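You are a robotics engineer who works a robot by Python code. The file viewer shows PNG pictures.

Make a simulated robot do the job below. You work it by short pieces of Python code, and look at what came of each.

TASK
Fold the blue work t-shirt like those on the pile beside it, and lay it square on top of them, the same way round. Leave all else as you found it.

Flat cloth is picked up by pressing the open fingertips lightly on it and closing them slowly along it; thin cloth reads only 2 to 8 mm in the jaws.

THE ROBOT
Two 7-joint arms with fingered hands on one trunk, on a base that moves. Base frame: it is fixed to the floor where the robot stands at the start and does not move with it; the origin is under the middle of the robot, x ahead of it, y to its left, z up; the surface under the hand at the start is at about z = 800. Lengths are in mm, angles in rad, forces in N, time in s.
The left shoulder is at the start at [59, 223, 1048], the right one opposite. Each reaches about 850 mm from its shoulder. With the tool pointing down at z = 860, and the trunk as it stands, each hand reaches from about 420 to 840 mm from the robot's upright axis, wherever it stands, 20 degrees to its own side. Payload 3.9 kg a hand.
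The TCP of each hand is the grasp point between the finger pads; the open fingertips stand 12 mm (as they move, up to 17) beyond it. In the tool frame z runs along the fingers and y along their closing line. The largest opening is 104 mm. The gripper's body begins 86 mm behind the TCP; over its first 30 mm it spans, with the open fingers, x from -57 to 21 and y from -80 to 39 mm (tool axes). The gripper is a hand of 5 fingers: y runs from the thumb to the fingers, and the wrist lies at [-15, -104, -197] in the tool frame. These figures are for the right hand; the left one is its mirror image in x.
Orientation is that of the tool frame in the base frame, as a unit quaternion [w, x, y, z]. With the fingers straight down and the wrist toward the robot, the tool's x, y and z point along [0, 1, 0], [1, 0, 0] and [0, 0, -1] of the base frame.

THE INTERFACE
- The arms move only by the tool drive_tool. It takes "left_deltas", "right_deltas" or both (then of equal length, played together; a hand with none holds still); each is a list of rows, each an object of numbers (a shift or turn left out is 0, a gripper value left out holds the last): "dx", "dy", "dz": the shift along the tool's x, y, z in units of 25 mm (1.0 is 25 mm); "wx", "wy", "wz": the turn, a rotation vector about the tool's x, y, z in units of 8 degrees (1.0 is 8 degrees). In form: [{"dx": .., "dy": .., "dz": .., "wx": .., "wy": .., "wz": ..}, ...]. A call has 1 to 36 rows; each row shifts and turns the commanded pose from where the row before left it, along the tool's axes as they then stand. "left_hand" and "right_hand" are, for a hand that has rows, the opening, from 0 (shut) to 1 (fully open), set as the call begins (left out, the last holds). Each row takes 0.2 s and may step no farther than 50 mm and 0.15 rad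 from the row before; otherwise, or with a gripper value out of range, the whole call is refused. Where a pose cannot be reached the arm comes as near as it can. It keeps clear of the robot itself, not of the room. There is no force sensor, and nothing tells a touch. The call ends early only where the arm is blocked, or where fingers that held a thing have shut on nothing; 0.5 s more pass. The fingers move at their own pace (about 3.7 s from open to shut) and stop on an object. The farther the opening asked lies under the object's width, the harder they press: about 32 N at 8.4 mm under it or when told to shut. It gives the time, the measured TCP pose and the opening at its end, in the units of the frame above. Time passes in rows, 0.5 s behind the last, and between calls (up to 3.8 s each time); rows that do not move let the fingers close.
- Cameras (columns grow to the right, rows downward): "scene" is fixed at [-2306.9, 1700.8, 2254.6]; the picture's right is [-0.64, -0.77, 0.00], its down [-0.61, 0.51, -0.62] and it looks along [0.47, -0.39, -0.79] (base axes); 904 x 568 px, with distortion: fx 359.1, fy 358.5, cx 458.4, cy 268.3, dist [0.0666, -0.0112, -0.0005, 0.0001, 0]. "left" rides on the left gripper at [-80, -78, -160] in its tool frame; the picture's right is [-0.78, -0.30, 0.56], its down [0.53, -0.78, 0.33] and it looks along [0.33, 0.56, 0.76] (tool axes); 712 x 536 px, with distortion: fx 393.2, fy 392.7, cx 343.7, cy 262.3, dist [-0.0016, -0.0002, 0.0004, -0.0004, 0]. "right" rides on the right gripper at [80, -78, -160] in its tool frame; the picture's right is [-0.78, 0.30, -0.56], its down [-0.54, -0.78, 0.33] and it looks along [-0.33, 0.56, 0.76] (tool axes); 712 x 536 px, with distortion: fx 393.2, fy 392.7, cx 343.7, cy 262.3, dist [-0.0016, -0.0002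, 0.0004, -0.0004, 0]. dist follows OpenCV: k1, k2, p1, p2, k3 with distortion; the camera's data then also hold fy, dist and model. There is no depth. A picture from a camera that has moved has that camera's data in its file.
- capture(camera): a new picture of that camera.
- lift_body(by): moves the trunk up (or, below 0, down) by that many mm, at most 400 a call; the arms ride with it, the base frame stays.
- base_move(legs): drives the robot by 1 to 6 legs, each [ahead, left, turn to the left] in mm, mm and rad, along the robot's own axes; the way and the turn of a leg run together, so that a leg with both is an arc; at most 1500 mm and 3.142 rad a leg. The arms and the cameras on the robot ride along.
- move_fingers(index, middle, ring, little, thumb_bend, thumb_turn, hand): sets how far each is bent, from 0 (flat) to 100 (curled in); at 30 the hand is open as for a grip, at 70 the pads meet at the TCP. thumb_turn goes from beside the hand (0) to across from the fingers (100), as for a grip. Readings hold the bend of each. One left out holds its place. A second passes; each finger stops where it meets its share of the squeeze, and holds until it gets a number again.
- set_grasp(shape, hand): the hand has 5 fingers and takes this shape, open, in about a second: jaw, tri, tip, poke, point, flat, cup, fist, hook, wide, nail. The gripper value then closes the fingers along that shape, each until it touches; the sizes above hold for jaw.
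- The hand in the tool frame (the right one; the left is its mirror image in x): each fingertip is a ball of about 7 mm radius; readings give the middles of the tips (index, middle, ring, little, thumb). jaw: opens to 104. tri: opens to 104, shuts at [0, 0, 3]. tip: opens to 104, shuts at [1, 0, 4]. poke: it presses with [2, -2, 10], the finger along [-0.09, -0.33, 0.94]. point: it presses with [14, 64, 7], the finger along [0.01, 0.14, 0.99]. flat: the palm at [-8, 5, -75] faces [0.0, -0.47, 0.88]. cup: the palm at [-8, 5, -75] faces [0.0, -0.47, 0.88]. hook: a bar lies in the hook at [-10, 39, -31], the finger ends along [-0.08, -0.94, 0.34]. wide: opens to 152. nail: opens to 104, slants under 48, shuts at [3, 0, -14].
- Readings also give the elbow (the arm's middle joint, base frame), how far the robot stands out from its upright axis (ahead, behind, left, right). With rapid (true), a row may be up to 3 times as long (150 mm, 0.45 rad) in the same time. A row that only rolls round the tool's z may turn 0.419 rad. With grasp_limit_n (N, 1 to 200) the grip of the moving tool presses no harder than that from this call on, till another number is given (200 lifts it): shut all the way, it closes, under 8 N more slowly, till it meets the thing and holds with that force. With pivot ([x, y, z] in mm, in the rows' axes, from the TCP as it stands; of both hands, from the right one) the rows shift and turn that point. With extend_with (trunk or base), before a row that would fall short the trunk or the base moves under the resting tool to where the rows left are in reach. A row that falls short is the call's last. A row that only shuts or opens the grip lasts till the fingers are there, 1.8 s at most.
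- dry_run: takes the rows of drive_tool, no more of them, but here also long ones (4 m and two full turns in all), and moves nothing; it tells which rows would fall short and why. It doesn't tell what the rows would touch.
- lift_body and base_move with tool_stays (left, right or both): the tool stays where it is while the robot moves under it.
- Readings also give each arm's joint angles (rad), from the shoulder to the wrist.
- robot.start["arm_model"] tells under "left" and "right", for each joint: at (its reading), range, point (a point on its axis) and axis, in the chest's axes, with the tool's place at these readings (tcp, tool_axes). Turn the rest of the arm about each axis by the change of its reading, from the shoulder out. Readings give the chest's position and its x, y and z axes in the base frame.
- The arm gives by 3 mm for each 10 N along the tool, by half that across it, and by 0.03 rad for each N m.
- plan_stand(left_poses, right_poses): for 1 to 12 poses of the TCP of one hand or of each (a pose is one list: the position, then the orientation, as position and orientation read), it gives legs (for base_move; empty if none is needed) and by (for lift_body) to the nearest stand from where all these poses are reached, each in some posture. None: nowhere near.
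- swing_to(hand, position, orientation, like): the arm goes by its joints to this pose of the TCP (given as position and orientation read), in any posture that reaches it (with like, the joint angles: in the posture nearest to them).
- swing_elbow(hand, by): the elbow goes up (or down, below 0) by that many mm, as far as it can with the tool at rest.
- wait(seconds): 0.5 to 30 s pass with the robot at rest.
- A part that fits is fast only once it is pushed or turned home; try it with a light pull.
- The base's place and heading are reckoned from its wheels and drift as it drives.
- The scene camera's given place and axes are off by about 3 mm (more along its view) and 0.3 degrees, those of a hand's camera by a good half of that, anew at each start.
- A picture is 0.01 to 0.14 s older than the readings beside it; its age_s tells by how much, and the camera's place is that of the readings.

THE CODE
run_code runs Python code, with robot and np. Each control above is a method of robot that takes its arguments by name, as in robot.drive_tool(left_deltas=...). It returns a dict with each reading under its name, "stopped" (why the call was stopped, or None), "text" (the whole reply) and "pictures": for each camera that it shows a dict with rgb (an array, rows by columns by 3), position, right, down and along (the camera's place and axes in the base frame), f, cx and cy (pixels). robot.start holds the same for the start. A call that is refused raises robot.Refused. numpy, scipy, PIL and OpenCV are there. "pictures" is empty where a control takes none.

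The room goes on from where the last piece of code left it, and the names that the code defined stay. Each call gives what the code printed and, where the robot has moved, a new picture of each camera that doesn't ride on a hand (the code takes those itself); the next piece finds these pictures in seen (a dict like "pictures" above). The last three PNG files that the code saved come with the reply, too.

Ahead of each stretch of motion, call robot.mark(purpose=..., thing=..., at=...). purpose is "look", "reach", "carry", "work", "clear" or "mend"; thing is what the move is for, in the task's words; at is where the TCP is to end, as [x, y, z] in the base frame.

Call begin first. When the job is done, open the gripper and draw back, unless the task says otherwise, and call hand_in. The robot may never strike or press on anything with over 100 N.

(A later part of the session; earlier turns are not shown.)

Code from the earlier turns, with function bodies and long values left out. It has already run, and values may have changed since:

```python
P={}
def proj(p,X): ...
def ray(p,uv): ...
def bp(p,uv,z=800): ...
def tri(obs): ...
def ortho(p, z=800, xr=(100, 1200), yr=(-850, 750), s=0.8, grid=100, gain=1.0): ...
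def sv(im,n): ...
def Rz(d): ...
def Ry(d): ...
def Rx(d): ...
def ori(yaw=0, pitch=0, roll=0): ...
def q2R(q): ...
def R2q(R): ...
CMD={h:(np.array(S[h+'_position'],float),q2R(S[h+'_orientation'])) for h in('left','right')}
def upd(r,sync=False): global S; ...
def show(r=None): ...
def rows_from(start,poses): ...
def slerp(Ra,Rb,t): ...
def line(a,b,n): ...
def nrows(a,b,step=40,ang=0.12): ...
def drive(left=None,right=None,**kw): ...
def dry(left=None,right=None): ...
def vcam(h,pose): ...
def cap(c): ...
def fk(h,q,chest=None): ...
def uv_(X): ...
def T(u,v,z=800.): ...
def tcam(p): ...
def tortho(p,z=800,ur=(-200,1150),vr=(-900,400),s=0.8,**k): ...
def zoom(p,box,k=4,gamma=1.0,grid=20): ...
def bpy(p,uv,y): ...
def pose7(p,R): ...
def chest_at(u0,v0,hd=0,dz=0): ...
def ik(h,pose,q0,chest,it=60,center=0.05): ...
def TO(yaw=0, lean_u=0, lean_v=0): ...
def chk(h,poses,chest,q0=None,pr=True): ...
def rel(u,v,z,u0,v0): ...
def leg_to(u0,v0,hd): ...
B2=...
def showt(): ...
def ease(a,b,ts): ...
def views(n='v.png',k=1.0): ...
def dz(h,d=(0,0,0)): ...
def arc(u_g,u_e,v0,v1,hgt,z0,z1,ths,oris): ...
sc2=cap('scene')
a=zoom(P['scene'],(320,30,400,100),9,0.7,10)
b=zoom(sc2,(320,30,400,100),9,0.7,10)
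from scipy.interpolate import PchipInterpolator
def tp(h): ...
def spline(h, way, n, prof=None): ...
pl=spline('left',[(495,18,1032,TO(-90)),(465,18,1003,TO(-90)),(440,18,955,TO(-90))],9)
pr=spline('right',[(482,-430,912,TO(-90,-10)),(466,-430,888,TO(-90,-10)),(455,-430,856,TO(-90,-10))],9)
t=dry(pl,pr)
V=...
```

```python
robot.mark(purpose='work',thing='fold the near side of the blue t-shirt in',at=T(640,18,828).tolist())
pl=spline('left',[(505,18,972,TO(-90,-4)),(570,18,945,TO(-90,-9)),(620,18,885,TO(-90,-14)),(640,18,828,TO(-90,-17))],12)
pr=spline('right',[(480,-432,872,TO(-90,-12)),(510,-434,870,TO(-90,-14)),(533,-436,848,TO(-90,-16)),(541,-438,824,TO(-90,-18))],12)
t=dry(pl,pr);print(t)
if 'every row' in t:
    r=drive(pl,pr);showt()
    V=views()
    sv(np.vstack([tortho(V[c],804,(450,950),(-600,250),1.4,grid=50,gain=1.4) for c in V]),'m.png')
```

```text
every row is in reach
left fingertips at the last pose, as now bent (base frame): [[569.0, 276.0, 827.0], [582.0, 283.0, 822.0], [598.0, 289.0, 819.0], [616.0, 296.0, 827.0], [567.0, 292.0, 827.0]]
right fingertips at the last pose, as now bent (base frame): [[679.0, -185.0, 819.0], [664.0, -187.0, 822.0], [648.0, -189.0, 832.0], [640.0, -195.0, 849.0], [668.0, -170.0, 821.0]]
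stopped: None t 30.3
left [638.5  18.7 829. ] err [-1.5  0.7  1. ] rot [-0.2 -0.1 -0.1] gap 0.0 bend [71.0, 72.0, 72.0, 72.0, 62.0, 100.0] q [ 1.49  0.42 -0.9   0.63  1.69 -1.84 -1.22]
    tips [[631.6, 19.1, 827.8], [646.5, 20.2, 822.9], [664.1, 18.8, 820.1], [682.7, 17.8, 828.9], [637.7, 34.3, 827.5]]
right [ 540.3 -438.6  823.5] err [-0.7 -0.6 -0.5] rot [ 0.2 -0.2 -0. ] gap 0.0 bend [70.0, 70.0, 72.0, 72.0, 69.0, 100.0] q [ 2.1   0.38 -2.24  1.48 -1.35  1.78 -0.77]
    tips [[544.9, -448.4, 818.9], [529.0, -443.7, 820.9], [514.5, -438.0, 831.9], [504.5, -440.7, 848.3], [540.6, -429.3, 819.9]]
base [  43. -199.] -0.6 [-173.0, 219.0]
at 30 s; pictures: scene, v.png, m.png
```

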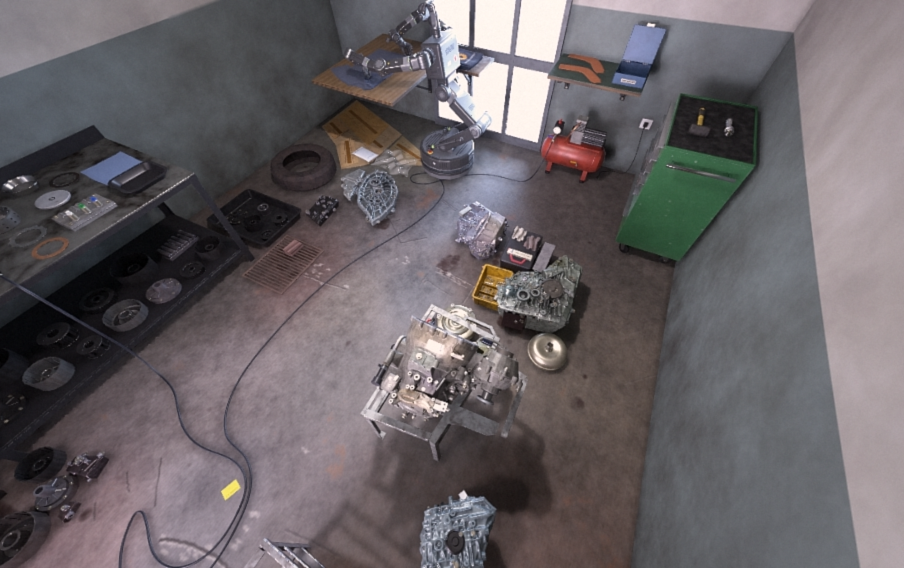

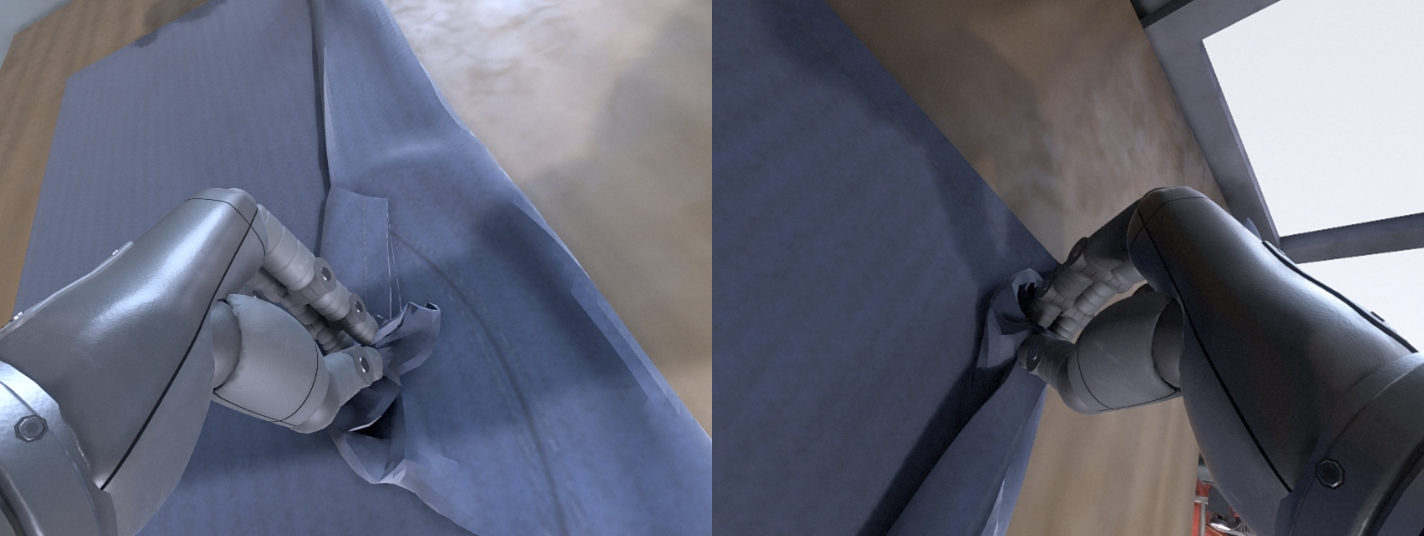

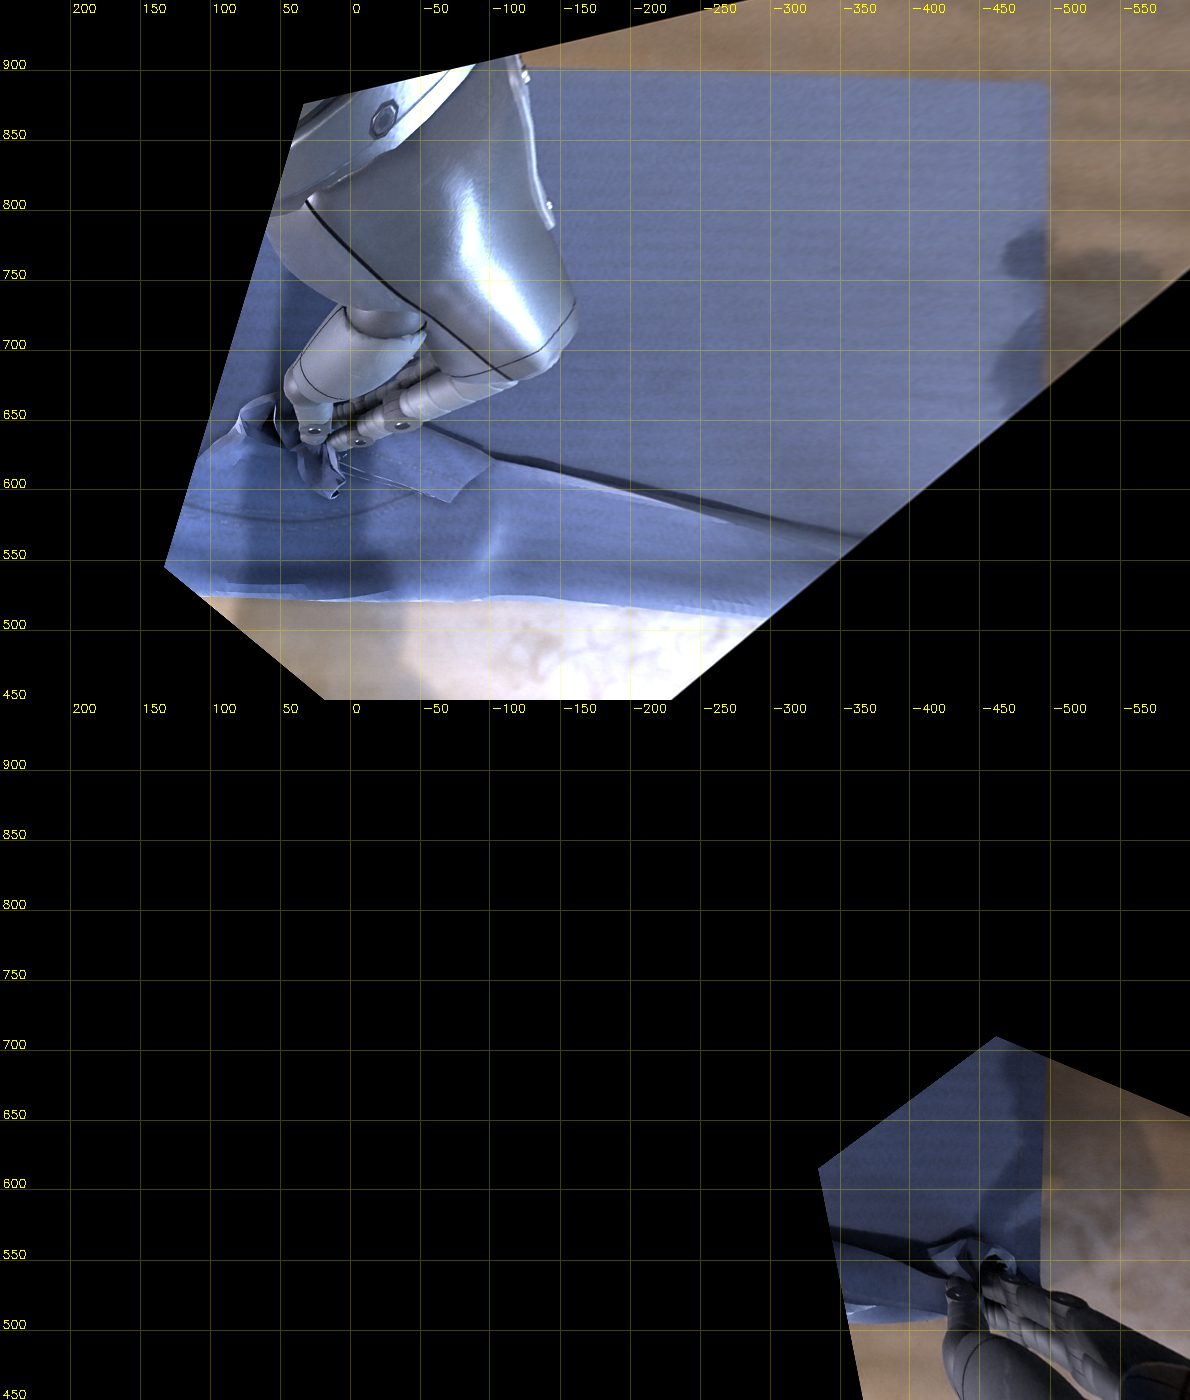

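```python
robot.mark(purpose='clear',thing='near side of the blue t-shirt',at=T(645,18,826).tolist())
pl=spline('left',[(645,16,826,TO(-90,-8))],8)
pr=spline('right',[(553,-448,822,TO(-90,-12)),(556,-462,822,TO(-90,-6))],8)
r=drive(pl,pr,left_hand=0.5,right_hand=0.5);showt()
V=views()
sv(np.hstack([zoom(V['left'],(260,180,500,520),3,0.6),zoom(V['right'],(160,180,400,520),3,0.6)]),'z1.png')
```

```text
stopped: None t 33.1
left [644.3  16.7 826.2] err [-0.7  0.7  0.2] rot [-0.  -0.1  0.1] gap 52.5 bend [50.0, 50.0, 50.0, 50.0, 50.0, 100.0] q [ 1.44  0.53 -0.91  0.89  1.71 -1.7  -1.18]
    tips [[638.1, -15.8, 823.4], [654.7, -16.5, 821.7], [671.9, -17.2, 822.2], [687.9, -19.7, 832.1], [643.3, 51.4, 822.9]]
right [ 554.8 -462.2  821.2] err [-1.2 -0.2 -0.8] rot [ 0.1 -0.2  0.1] gap 19.2 bend [64.0, 66.0, 67.0, 68.0, 63.0, 100.0] q [ 2.15  0.48 -2.26  1.63 -1.5   1.66 -0.62]
    tips [[560.9, -478.4, 817.9], [543.3, -475.2, 818.9], [526.6, -472.5, 823.6], [512.9, -474.6, 837.5], [555.1, -445.9, 818.8]]
base [  43. -199.] -0.6 [-173.0, 219.0]
at 33 s; pictures: scene, v.png, z1.png
```

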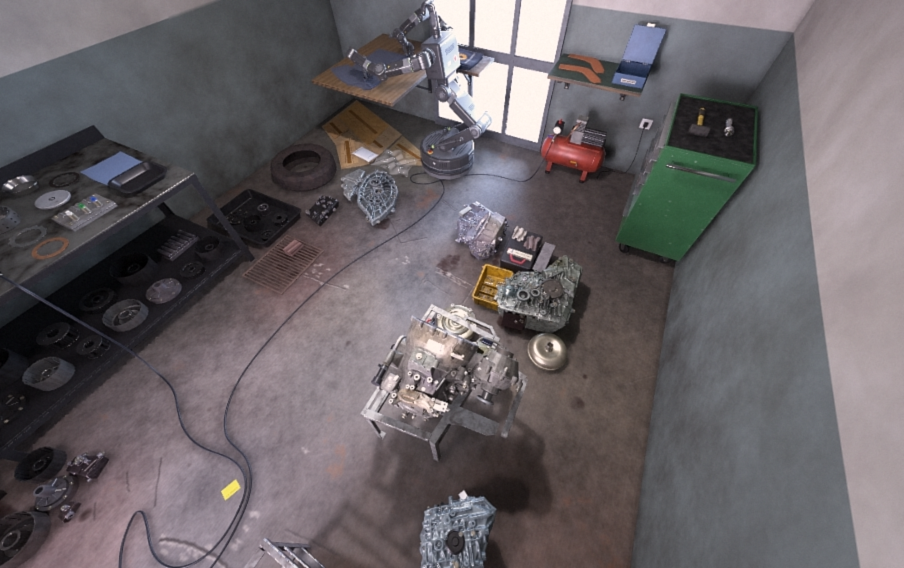

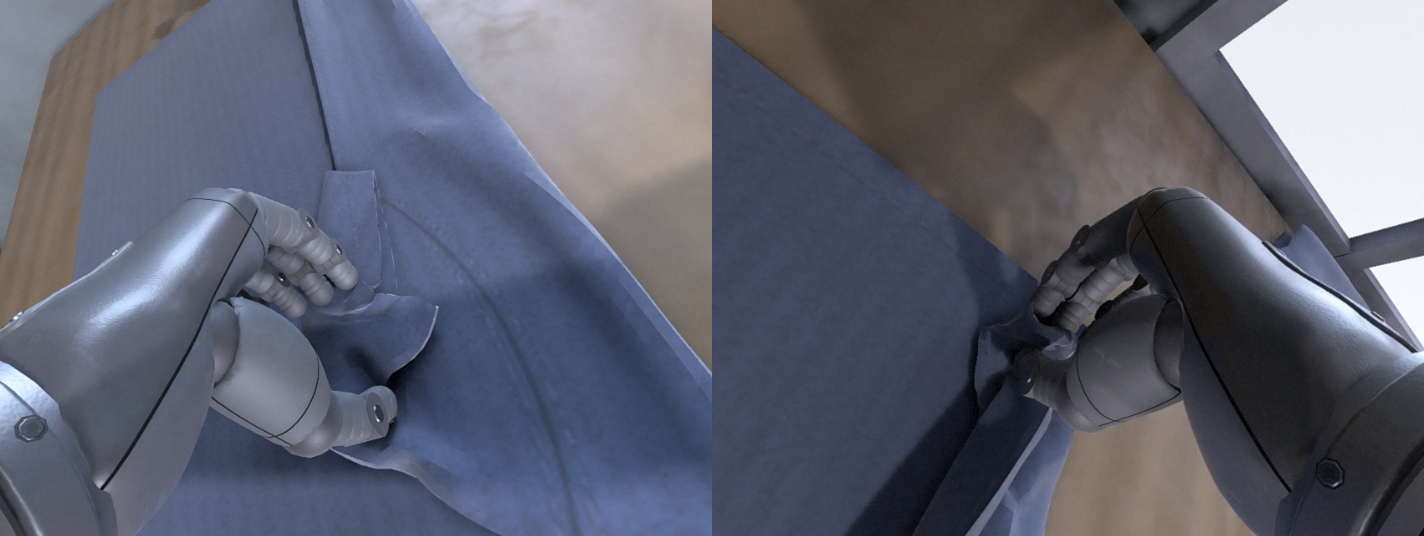

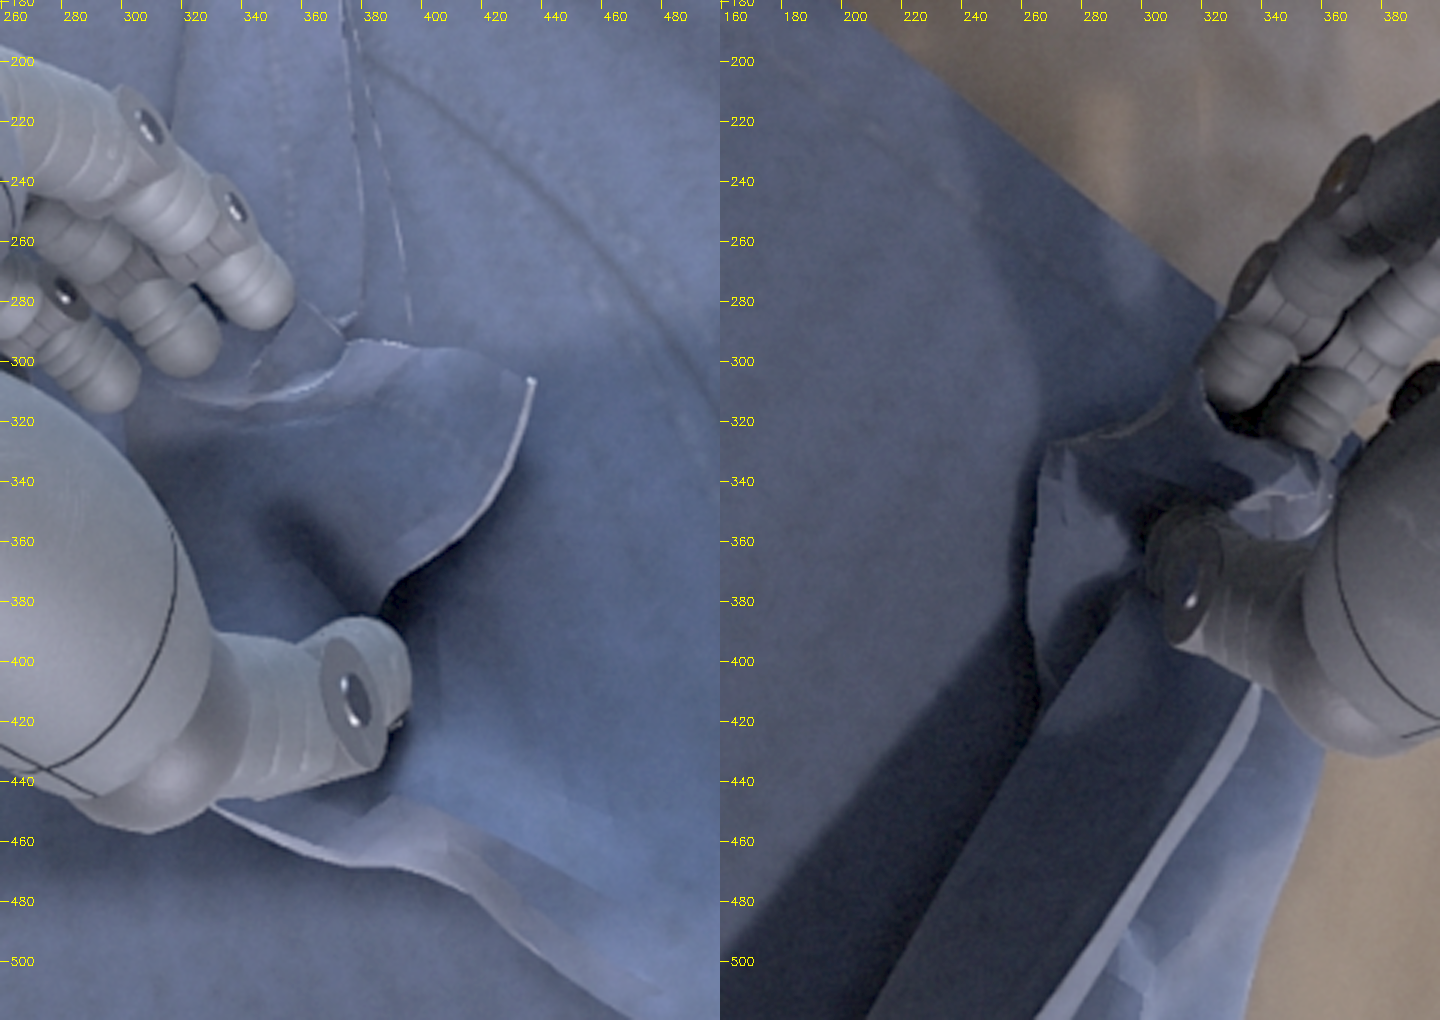

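```python
r=robot.capture(camera='left');upd(r);showt()
V=views()
sv(np.hstack([tortho(V['left'],809,(500,760),(-150,150),2.4,grid=50,gain=1.5),tortho(V['right'],809,(500,760),(-600,-300),2.4,grid=50,gain=1.8)]),'m.png')
```

```text
stopped: None t 33.1
left [644.3  16.7 826.2] err [-0.7  0.7  0.2] rot [-0.  -0.1  0.1] gap 52.5 bend [50.0, 50.0, 50.0, 50.0, 50.0, 100.0] q [ 1.44  0.53 -0.91  0.89  1.71 -1.7  -1.18]
    tips [[638.1, -15.8, 823.4], [654.7, -16.5, 821.7], [671.9, -17.2, 822.2], [687.9, -19.7, 832.1], [643.3, 51.4, 822.9]]
right [ 554.8 -462.2  821.2] err [-1.2 -0.2 -0.8] rot [ 0.1 -0.2  0.1] gap 19.2 bend [64.0, 66.0, 67.0, 68.0, 63.0, 100.0] q [ 2.15  0.48 -2.26  1.63 -1.5   1.66 -0.62]
    tips [[560.9, -478.4, 817.9], [543.3, -475.2, 818.9], [526.6, -472.5, 823.6], [512.9, -474.6, 837.5], [555.1, -445.9, 818.8]]
base [  43. -199.] -0.6 [-173.0, 219.0]
at 33 s; pictures: v.png, m.png
```

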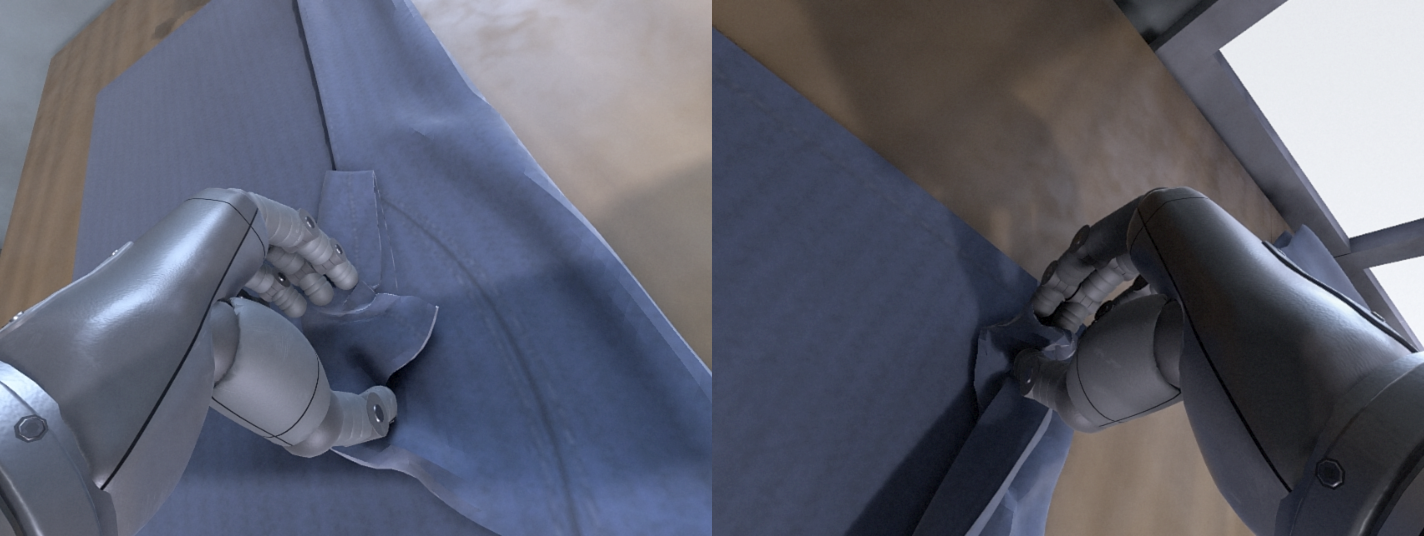

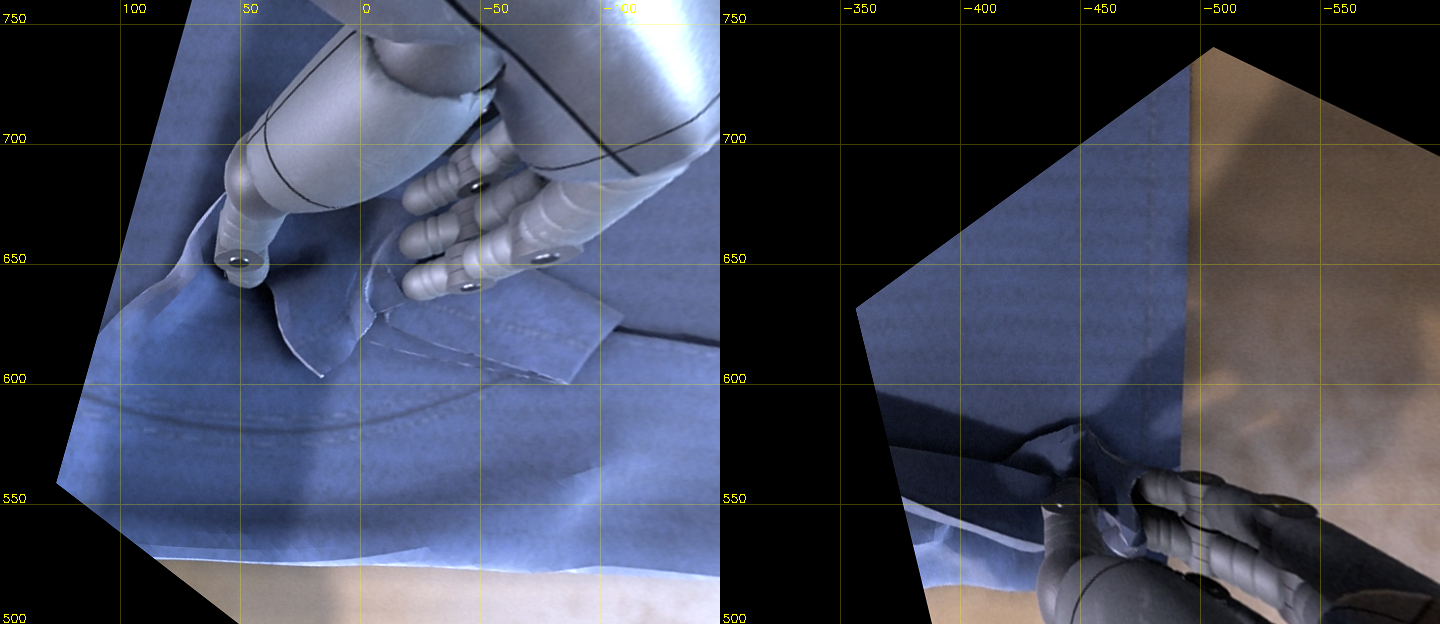

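```python
robot.mark(purpose='work',thing='stroke the curled edges of the blue t-shirt flat',at=T(680,-28,817).tolist())
pl=spline('left',[(622,0,830,TO(-90,0)),(610,-12,817.5,TO(-90,6)),(645,-20,817,TO(-90,6)),(680,-28,817,TO(-90,6))],12)
pr=spline('right',[(552,-458,821,TO(-90,-3)),(552,-455,819,TO(-90,0)),(572,-458,818.5,TO(-90,0)),(595,-460,818.5,TO(-90,0))],12)
t=dry(pl,pr);print(t[:200])
if 'every row' in t:
    r=drive(pl,pr,right_hand=0.4);showt()
    V=views()
    sv(np.hstack([tortho(V['left'],807,(500,800),(-180,120),2.4,grid=50,gain=1.5),tortho(V['right'],807,(480,780),(-600,-300),2.4,grid=50,gain=1.8)]),'m.png')
```

```text
every row is in reach
left fingertips at the last pose, as now bent (base frame): [[639.0, 221.0, 813.0], [654.0, 228.0, 816.0], [670.0, 234.0, 821.0], [682.0, 237.0, 834.0], [616.0, 286.0, 814.0]]
ri
stopped: None t 36.2
left [678.7 -27.2 817.9] err [-1.3  0.8  0.9] rot [-0.3 -0.1 -0. ] gap 52.5 bend [50.0, 50.0, 50.0, 50.0, 50.0, 100.0] q [ 1.38  0.51 -0.88  1.03  1.6  -1.48 -1.2 ]
    tips [[673.3, -59.7, 813.8], [689.8, -60.4, 816.1], [706.4, -61.1, 820.8], [719.6, -63.6, 834.2], [678.9, 6.3, 814.7]]
right [ 593.4 -460.3  818.3] err [-1.6 -0.3 -0.2] rot [0.1 0.  0. ] gap 40.6 bend [54.0, 54.0, 54.0, 54.0, 54.0, 100.0] q [ 2.1   0.46 -2.22  1.54 -1.59  1.64 -0.61]
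    tips [[600.2, -487.9, 814.3], [582.5, -488.7, 814.0], [565.3, -488.2, 816.9], [550.1, -490.2, 829.9], [593.6, -431.2, 815.8]]
base [  43. -199.] -0.6 [-173.0, 219.0]
at 36 s; pictures: scene, v.png, m.png
```

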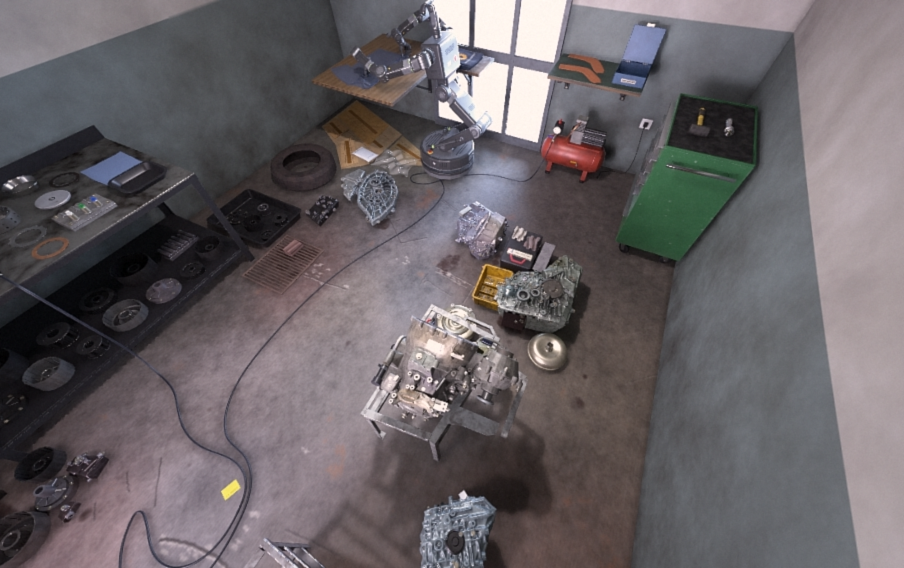

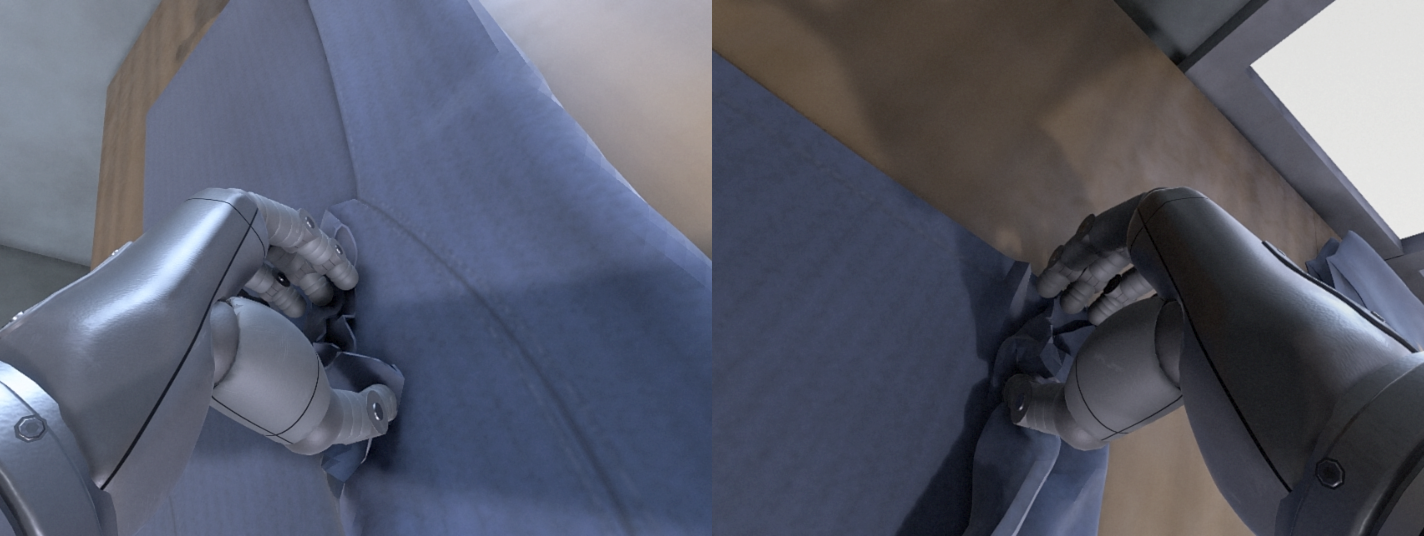

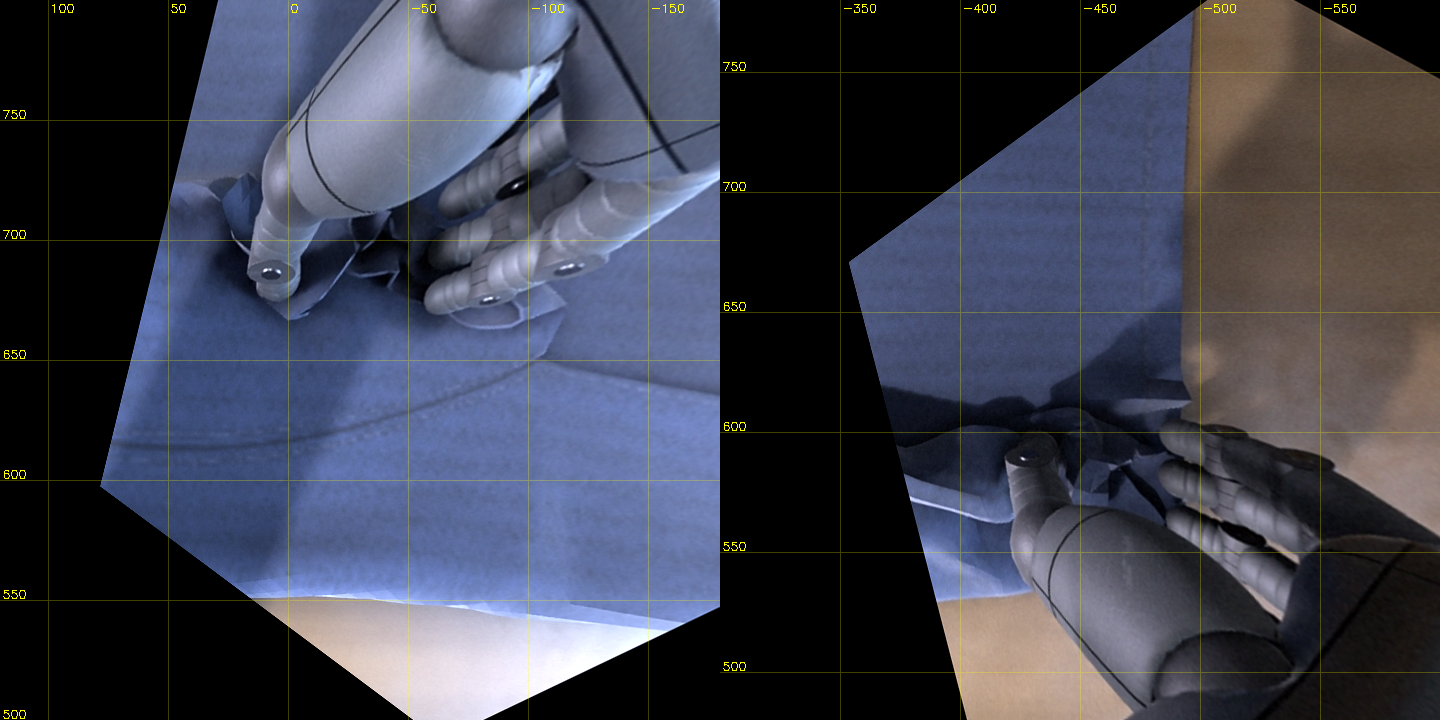

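```python
robot.mark(purpose='clear',thing='near side of the blue t-shirt',at=T(600,60,1010).tolist())
pl=spline('left',[(676,-27,860,TO(-90,6)),(640,10,950,TO(-80,3)),(590,70,1020,TO(-65,0))],9)
pr=spline('right',[(592,-460,860,TO(-90,0)),(590,-460,930,TO(-60,0)),(580,-460,1000,TO(-30,0))],9)
t=dry(pl,pr);print(t[:300])
if 'every row' in t:
    r=drive(pl,pr);showt()
    V=views()
    sv(np.vstack([tortho(V[c],804,(450,1080),(-620,300),1.3,grid=50,gain=1.4) for c in V]),'m.png')
```

```text
every row is in reach
left fingertips at the last pose, as now bent (base frame): [[529.0, 280.0, 1016.0], [540.0, 293.0, 1016.0], [552.0, 305.0, 1020.0], [563.0, 314.0, 1032.0], [482.0, 328.0, 1017.0]]
right fingertips at the last pose, as now bent (base frame): [[745.0, -180.0, 996.0], [743.0, -19
Traceback (most recent call last):
  File "code32", line 7, in <module>
    r=drive(pl,pr);showt()
  File "code3", line 43, in drive
    r=robot.drive_tool(**a,**kw)
Refused: row 4 steps farther than a row can; nothing moved
at 36 s; pictures: scene
```

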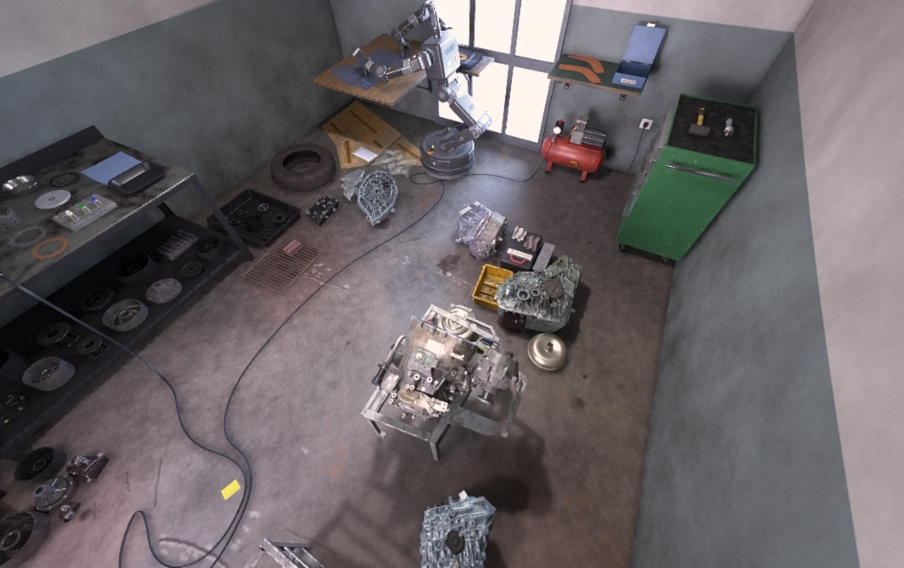

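```python
robot.mark(purpose='clear',thing='near side of the blue t-shirt',at=T(510,120,1020).tolist())
pl=spline('left',[(676,-27,855,TO(-85,6)),(640,10,930,TO(-65,4)),(575,70,990,TO(-42,2)),(510,120,1020,TO(-20,0))],14)
pr=spline('right',[(592,-460,855,TO(-85,0)),(570,-475,920,TO(-62,0)),(530,-490,980,TO(-38,0)),(490,-500,1015,TO(-15,0))],14)
t=dry(pl,pr);print(t[:300])
if 'every row' in t:
    r=drive(pl,pr);showt()
    V=views()
    sv(np.vstack([tortho(V[c],804,(450,1080),(-620,300),1.3,grid=50,gain=1.4) for c in V]),'m.png')
```

```text
every row is in reach
left fingertips at the last pose, as now bent (base frame): [[448.0, 315.0, 1016.0], [446.0, 332.0, 1016.0], [446.0, 349.0, 1020.0], [447.0, 363.0, 1032.0], [380.0, 316.0, 1017.0]]
right fingertips at the last pose, as now bent (base frame): [[677.0, -246.0, 1011.0], [680.0, -2
stopped: None t 39.8
left [ 508.7  120.2 1019.8] err [-1.3  0.2 -0.2] rot [ 0.  -0.3  0. ] gap 52.5 bend [50.0, 50.0, 50.0, 50.0, 50.0, 100.0] q [ 1.51  1.24 -0.69  1.98  1.53 -1.6   0.35]
    tips [[537.3, 103.7, 1016.3], [543.6, 119.1, 1016.9], [550.1, 134.9, 1019.8], [557.4, 147.6, 1031.8], [477.2, 131.6, 1016.6]]
right [ 488.  -500.5 1015. ] err [-2.  -0.5  0. ] rot [-0.1 -0.2  0.1] gap 41.6 bend [54.0, 54.0, 54.0, 54.0, 53.0, 100.0] q [ 2.63  1.17 -1.99  2.17 -1.68  1.49 -1.96]
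    tips [[516.4, -501.1, 1011.2], [512.7, -518.4, 1010.9], [507.8, -534.9, 1013.9], [505.8, -550.0, 1026.9], [460.0, -492.8, 1012.3]]
base [  43. -199.] -0.6 [-173.0, 219.0]
at 40 s; pictures: scene, v.png, m.png
```

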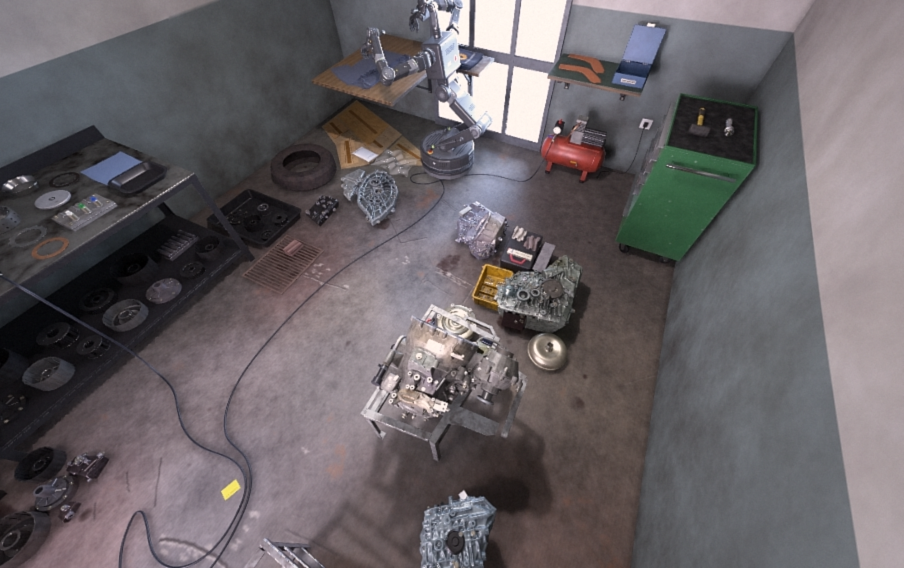

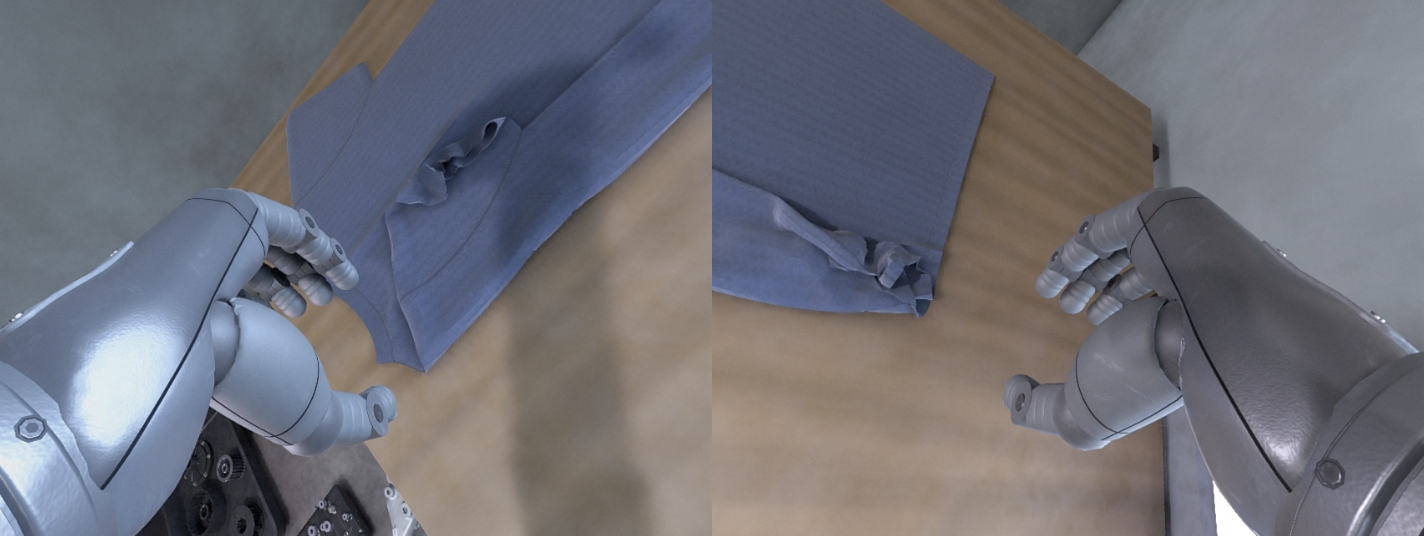

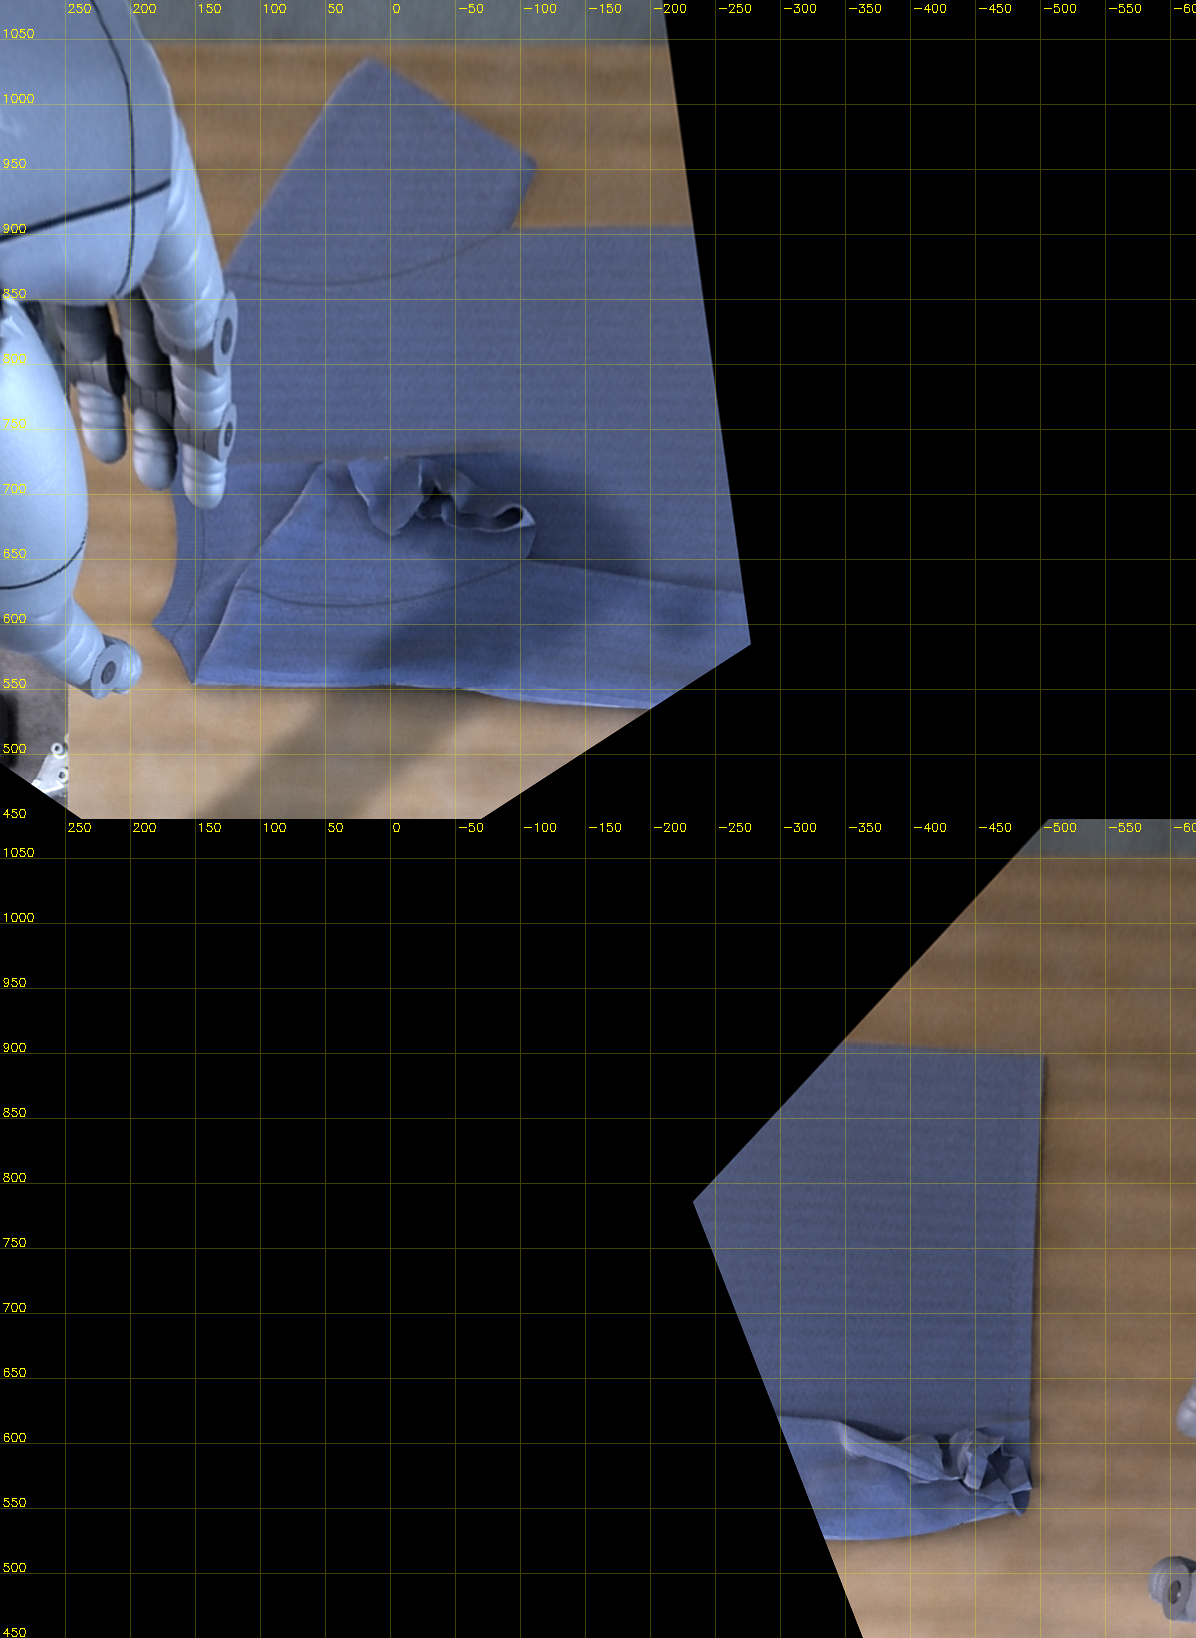

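```python
C1=V
sv(zoom(V['left'],(320,70,620,390),4,0.7),'z1.png')
sv(zoom(V['right'],(20,150,280,340),5,0.6),'z2.png')
```

```text
at 40 s; pictures: z1.png, z2.png
```

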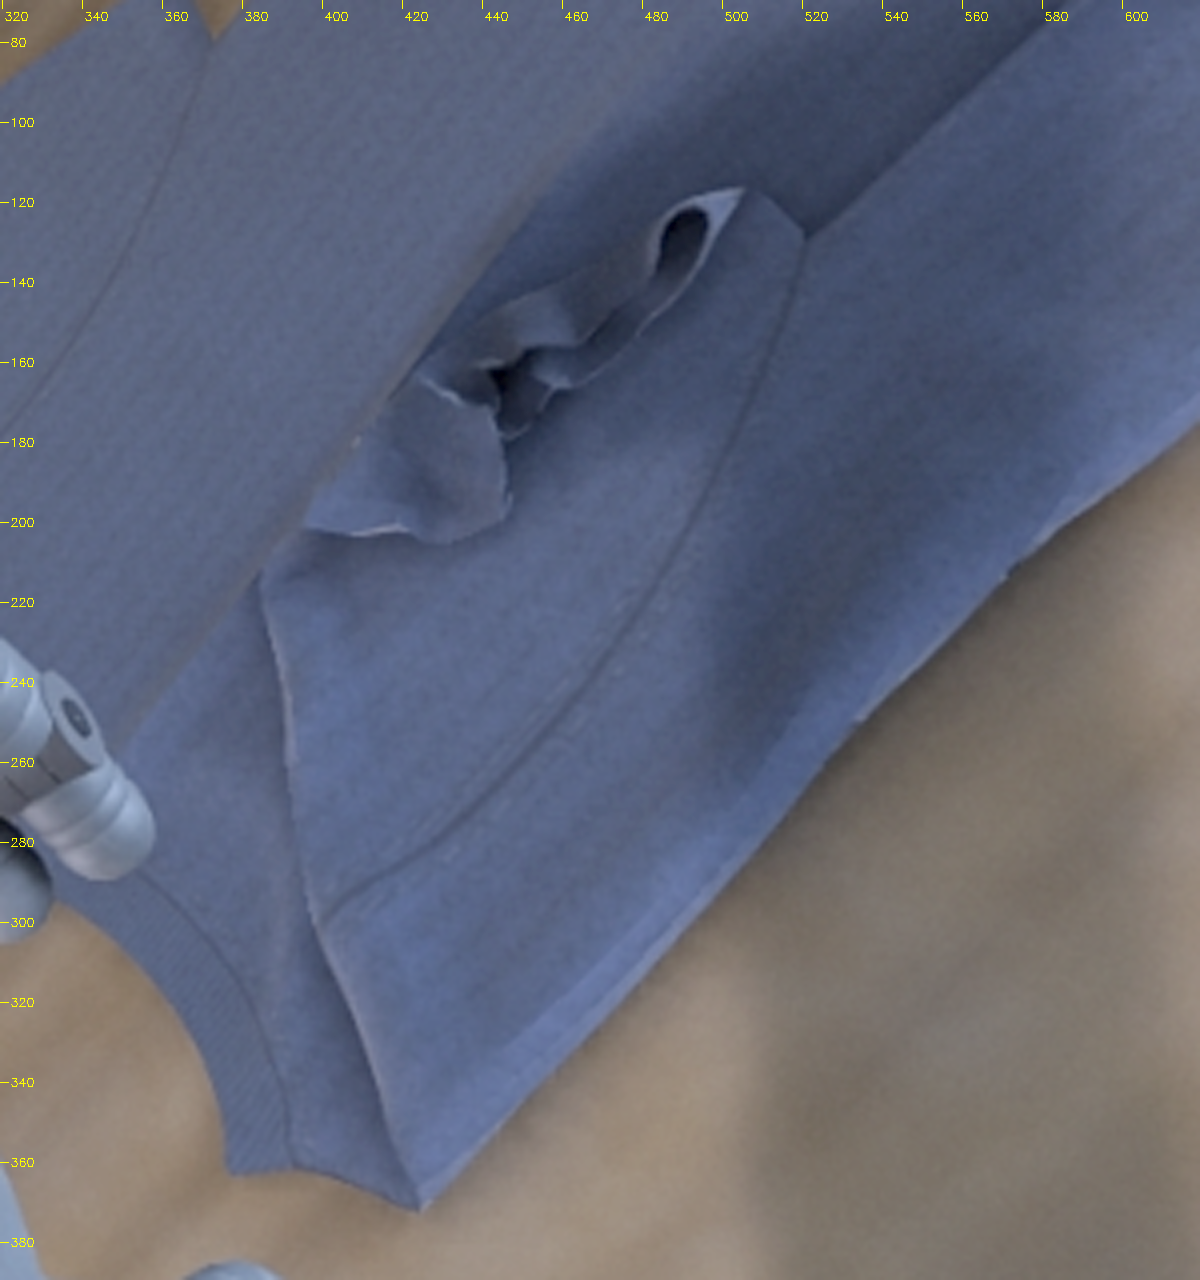

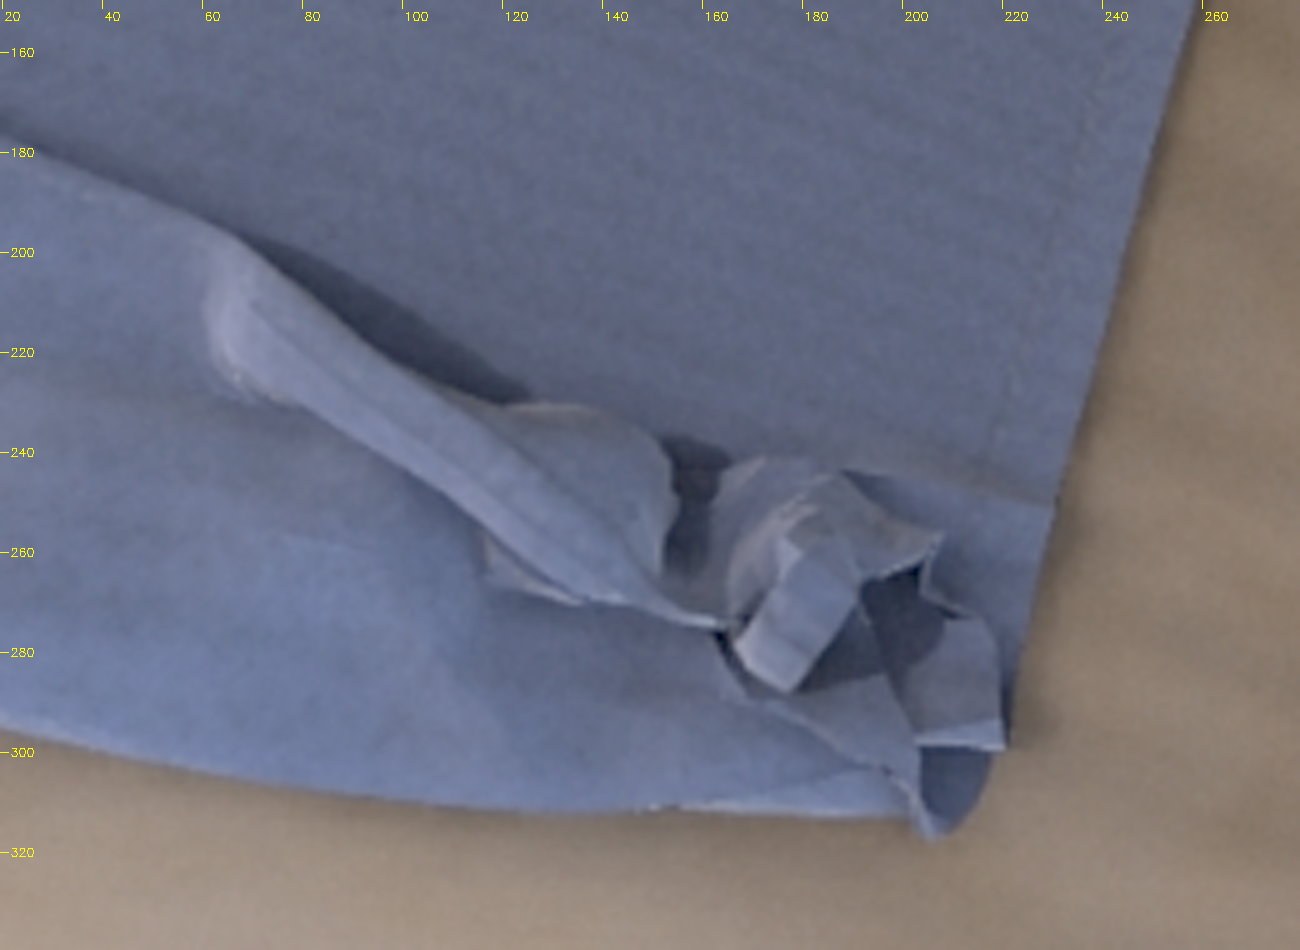

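```python
robot.mark(purpose='mend',thing='ridge in the back of the blue t-shirt',at=T(592,40,814).tolist())
pl=spline('left',[(570,60,900,TO(-10,0))],5)
pr=spline('right',[(520,-450,915,TO(-8,0))],5)
r=drive(pl,pr,left_hand=0.3,right_hand=0.3);showt()
C2=views()
sv(zoom(C2['left'],(250,0,600,330),4,0.7),'z1.png')
sv(zoom(C2['right'],(100,130,400,380),4,0.6),'z2.png')
```

```text
stopped: None t 41.3
left [568.5  60.1 899.9] err [-1.5  0.1 -0.1] rot [ 0.  -0.   0.1] gap 30.7 bend [58.0, 58.0, 58.0, 58.0, 58.0, 100.0] q [ 1.31  1.06 -0.86  2.02  1.11 -1.45  0.66]
    tips [[590.3, 50.1, 896.0], [593.1, 67.7, 895.8], [595.9, 83.8, 900.0], [600.0, 97.2, 912.2], [546.1, 63.9, 897.1]]
right [ 518.  -450.4  914.6] err [-2.  -0.4 -0.4] rot [-0.   0.2 -0.2] gap 32.0 bend [58.0, 58.0, 58.0, 58.0, 58.0, 100.0] q [ 2.36  1.06 -2.05  2.22 -1.92  1.26 -1.81]
    tips [[541.1, -447.9, 910.5], [539.1, -465.3, 910.3], [537.2, -482.3, 913.6], [536.3, -495.3, 925.8], [494.0, -447.7, 911.6]]
base [  43. -199.] -0.6 [-173.0, 219.0]
at 41 s; pictures: scene, v.png, z1.png, z2.png
```

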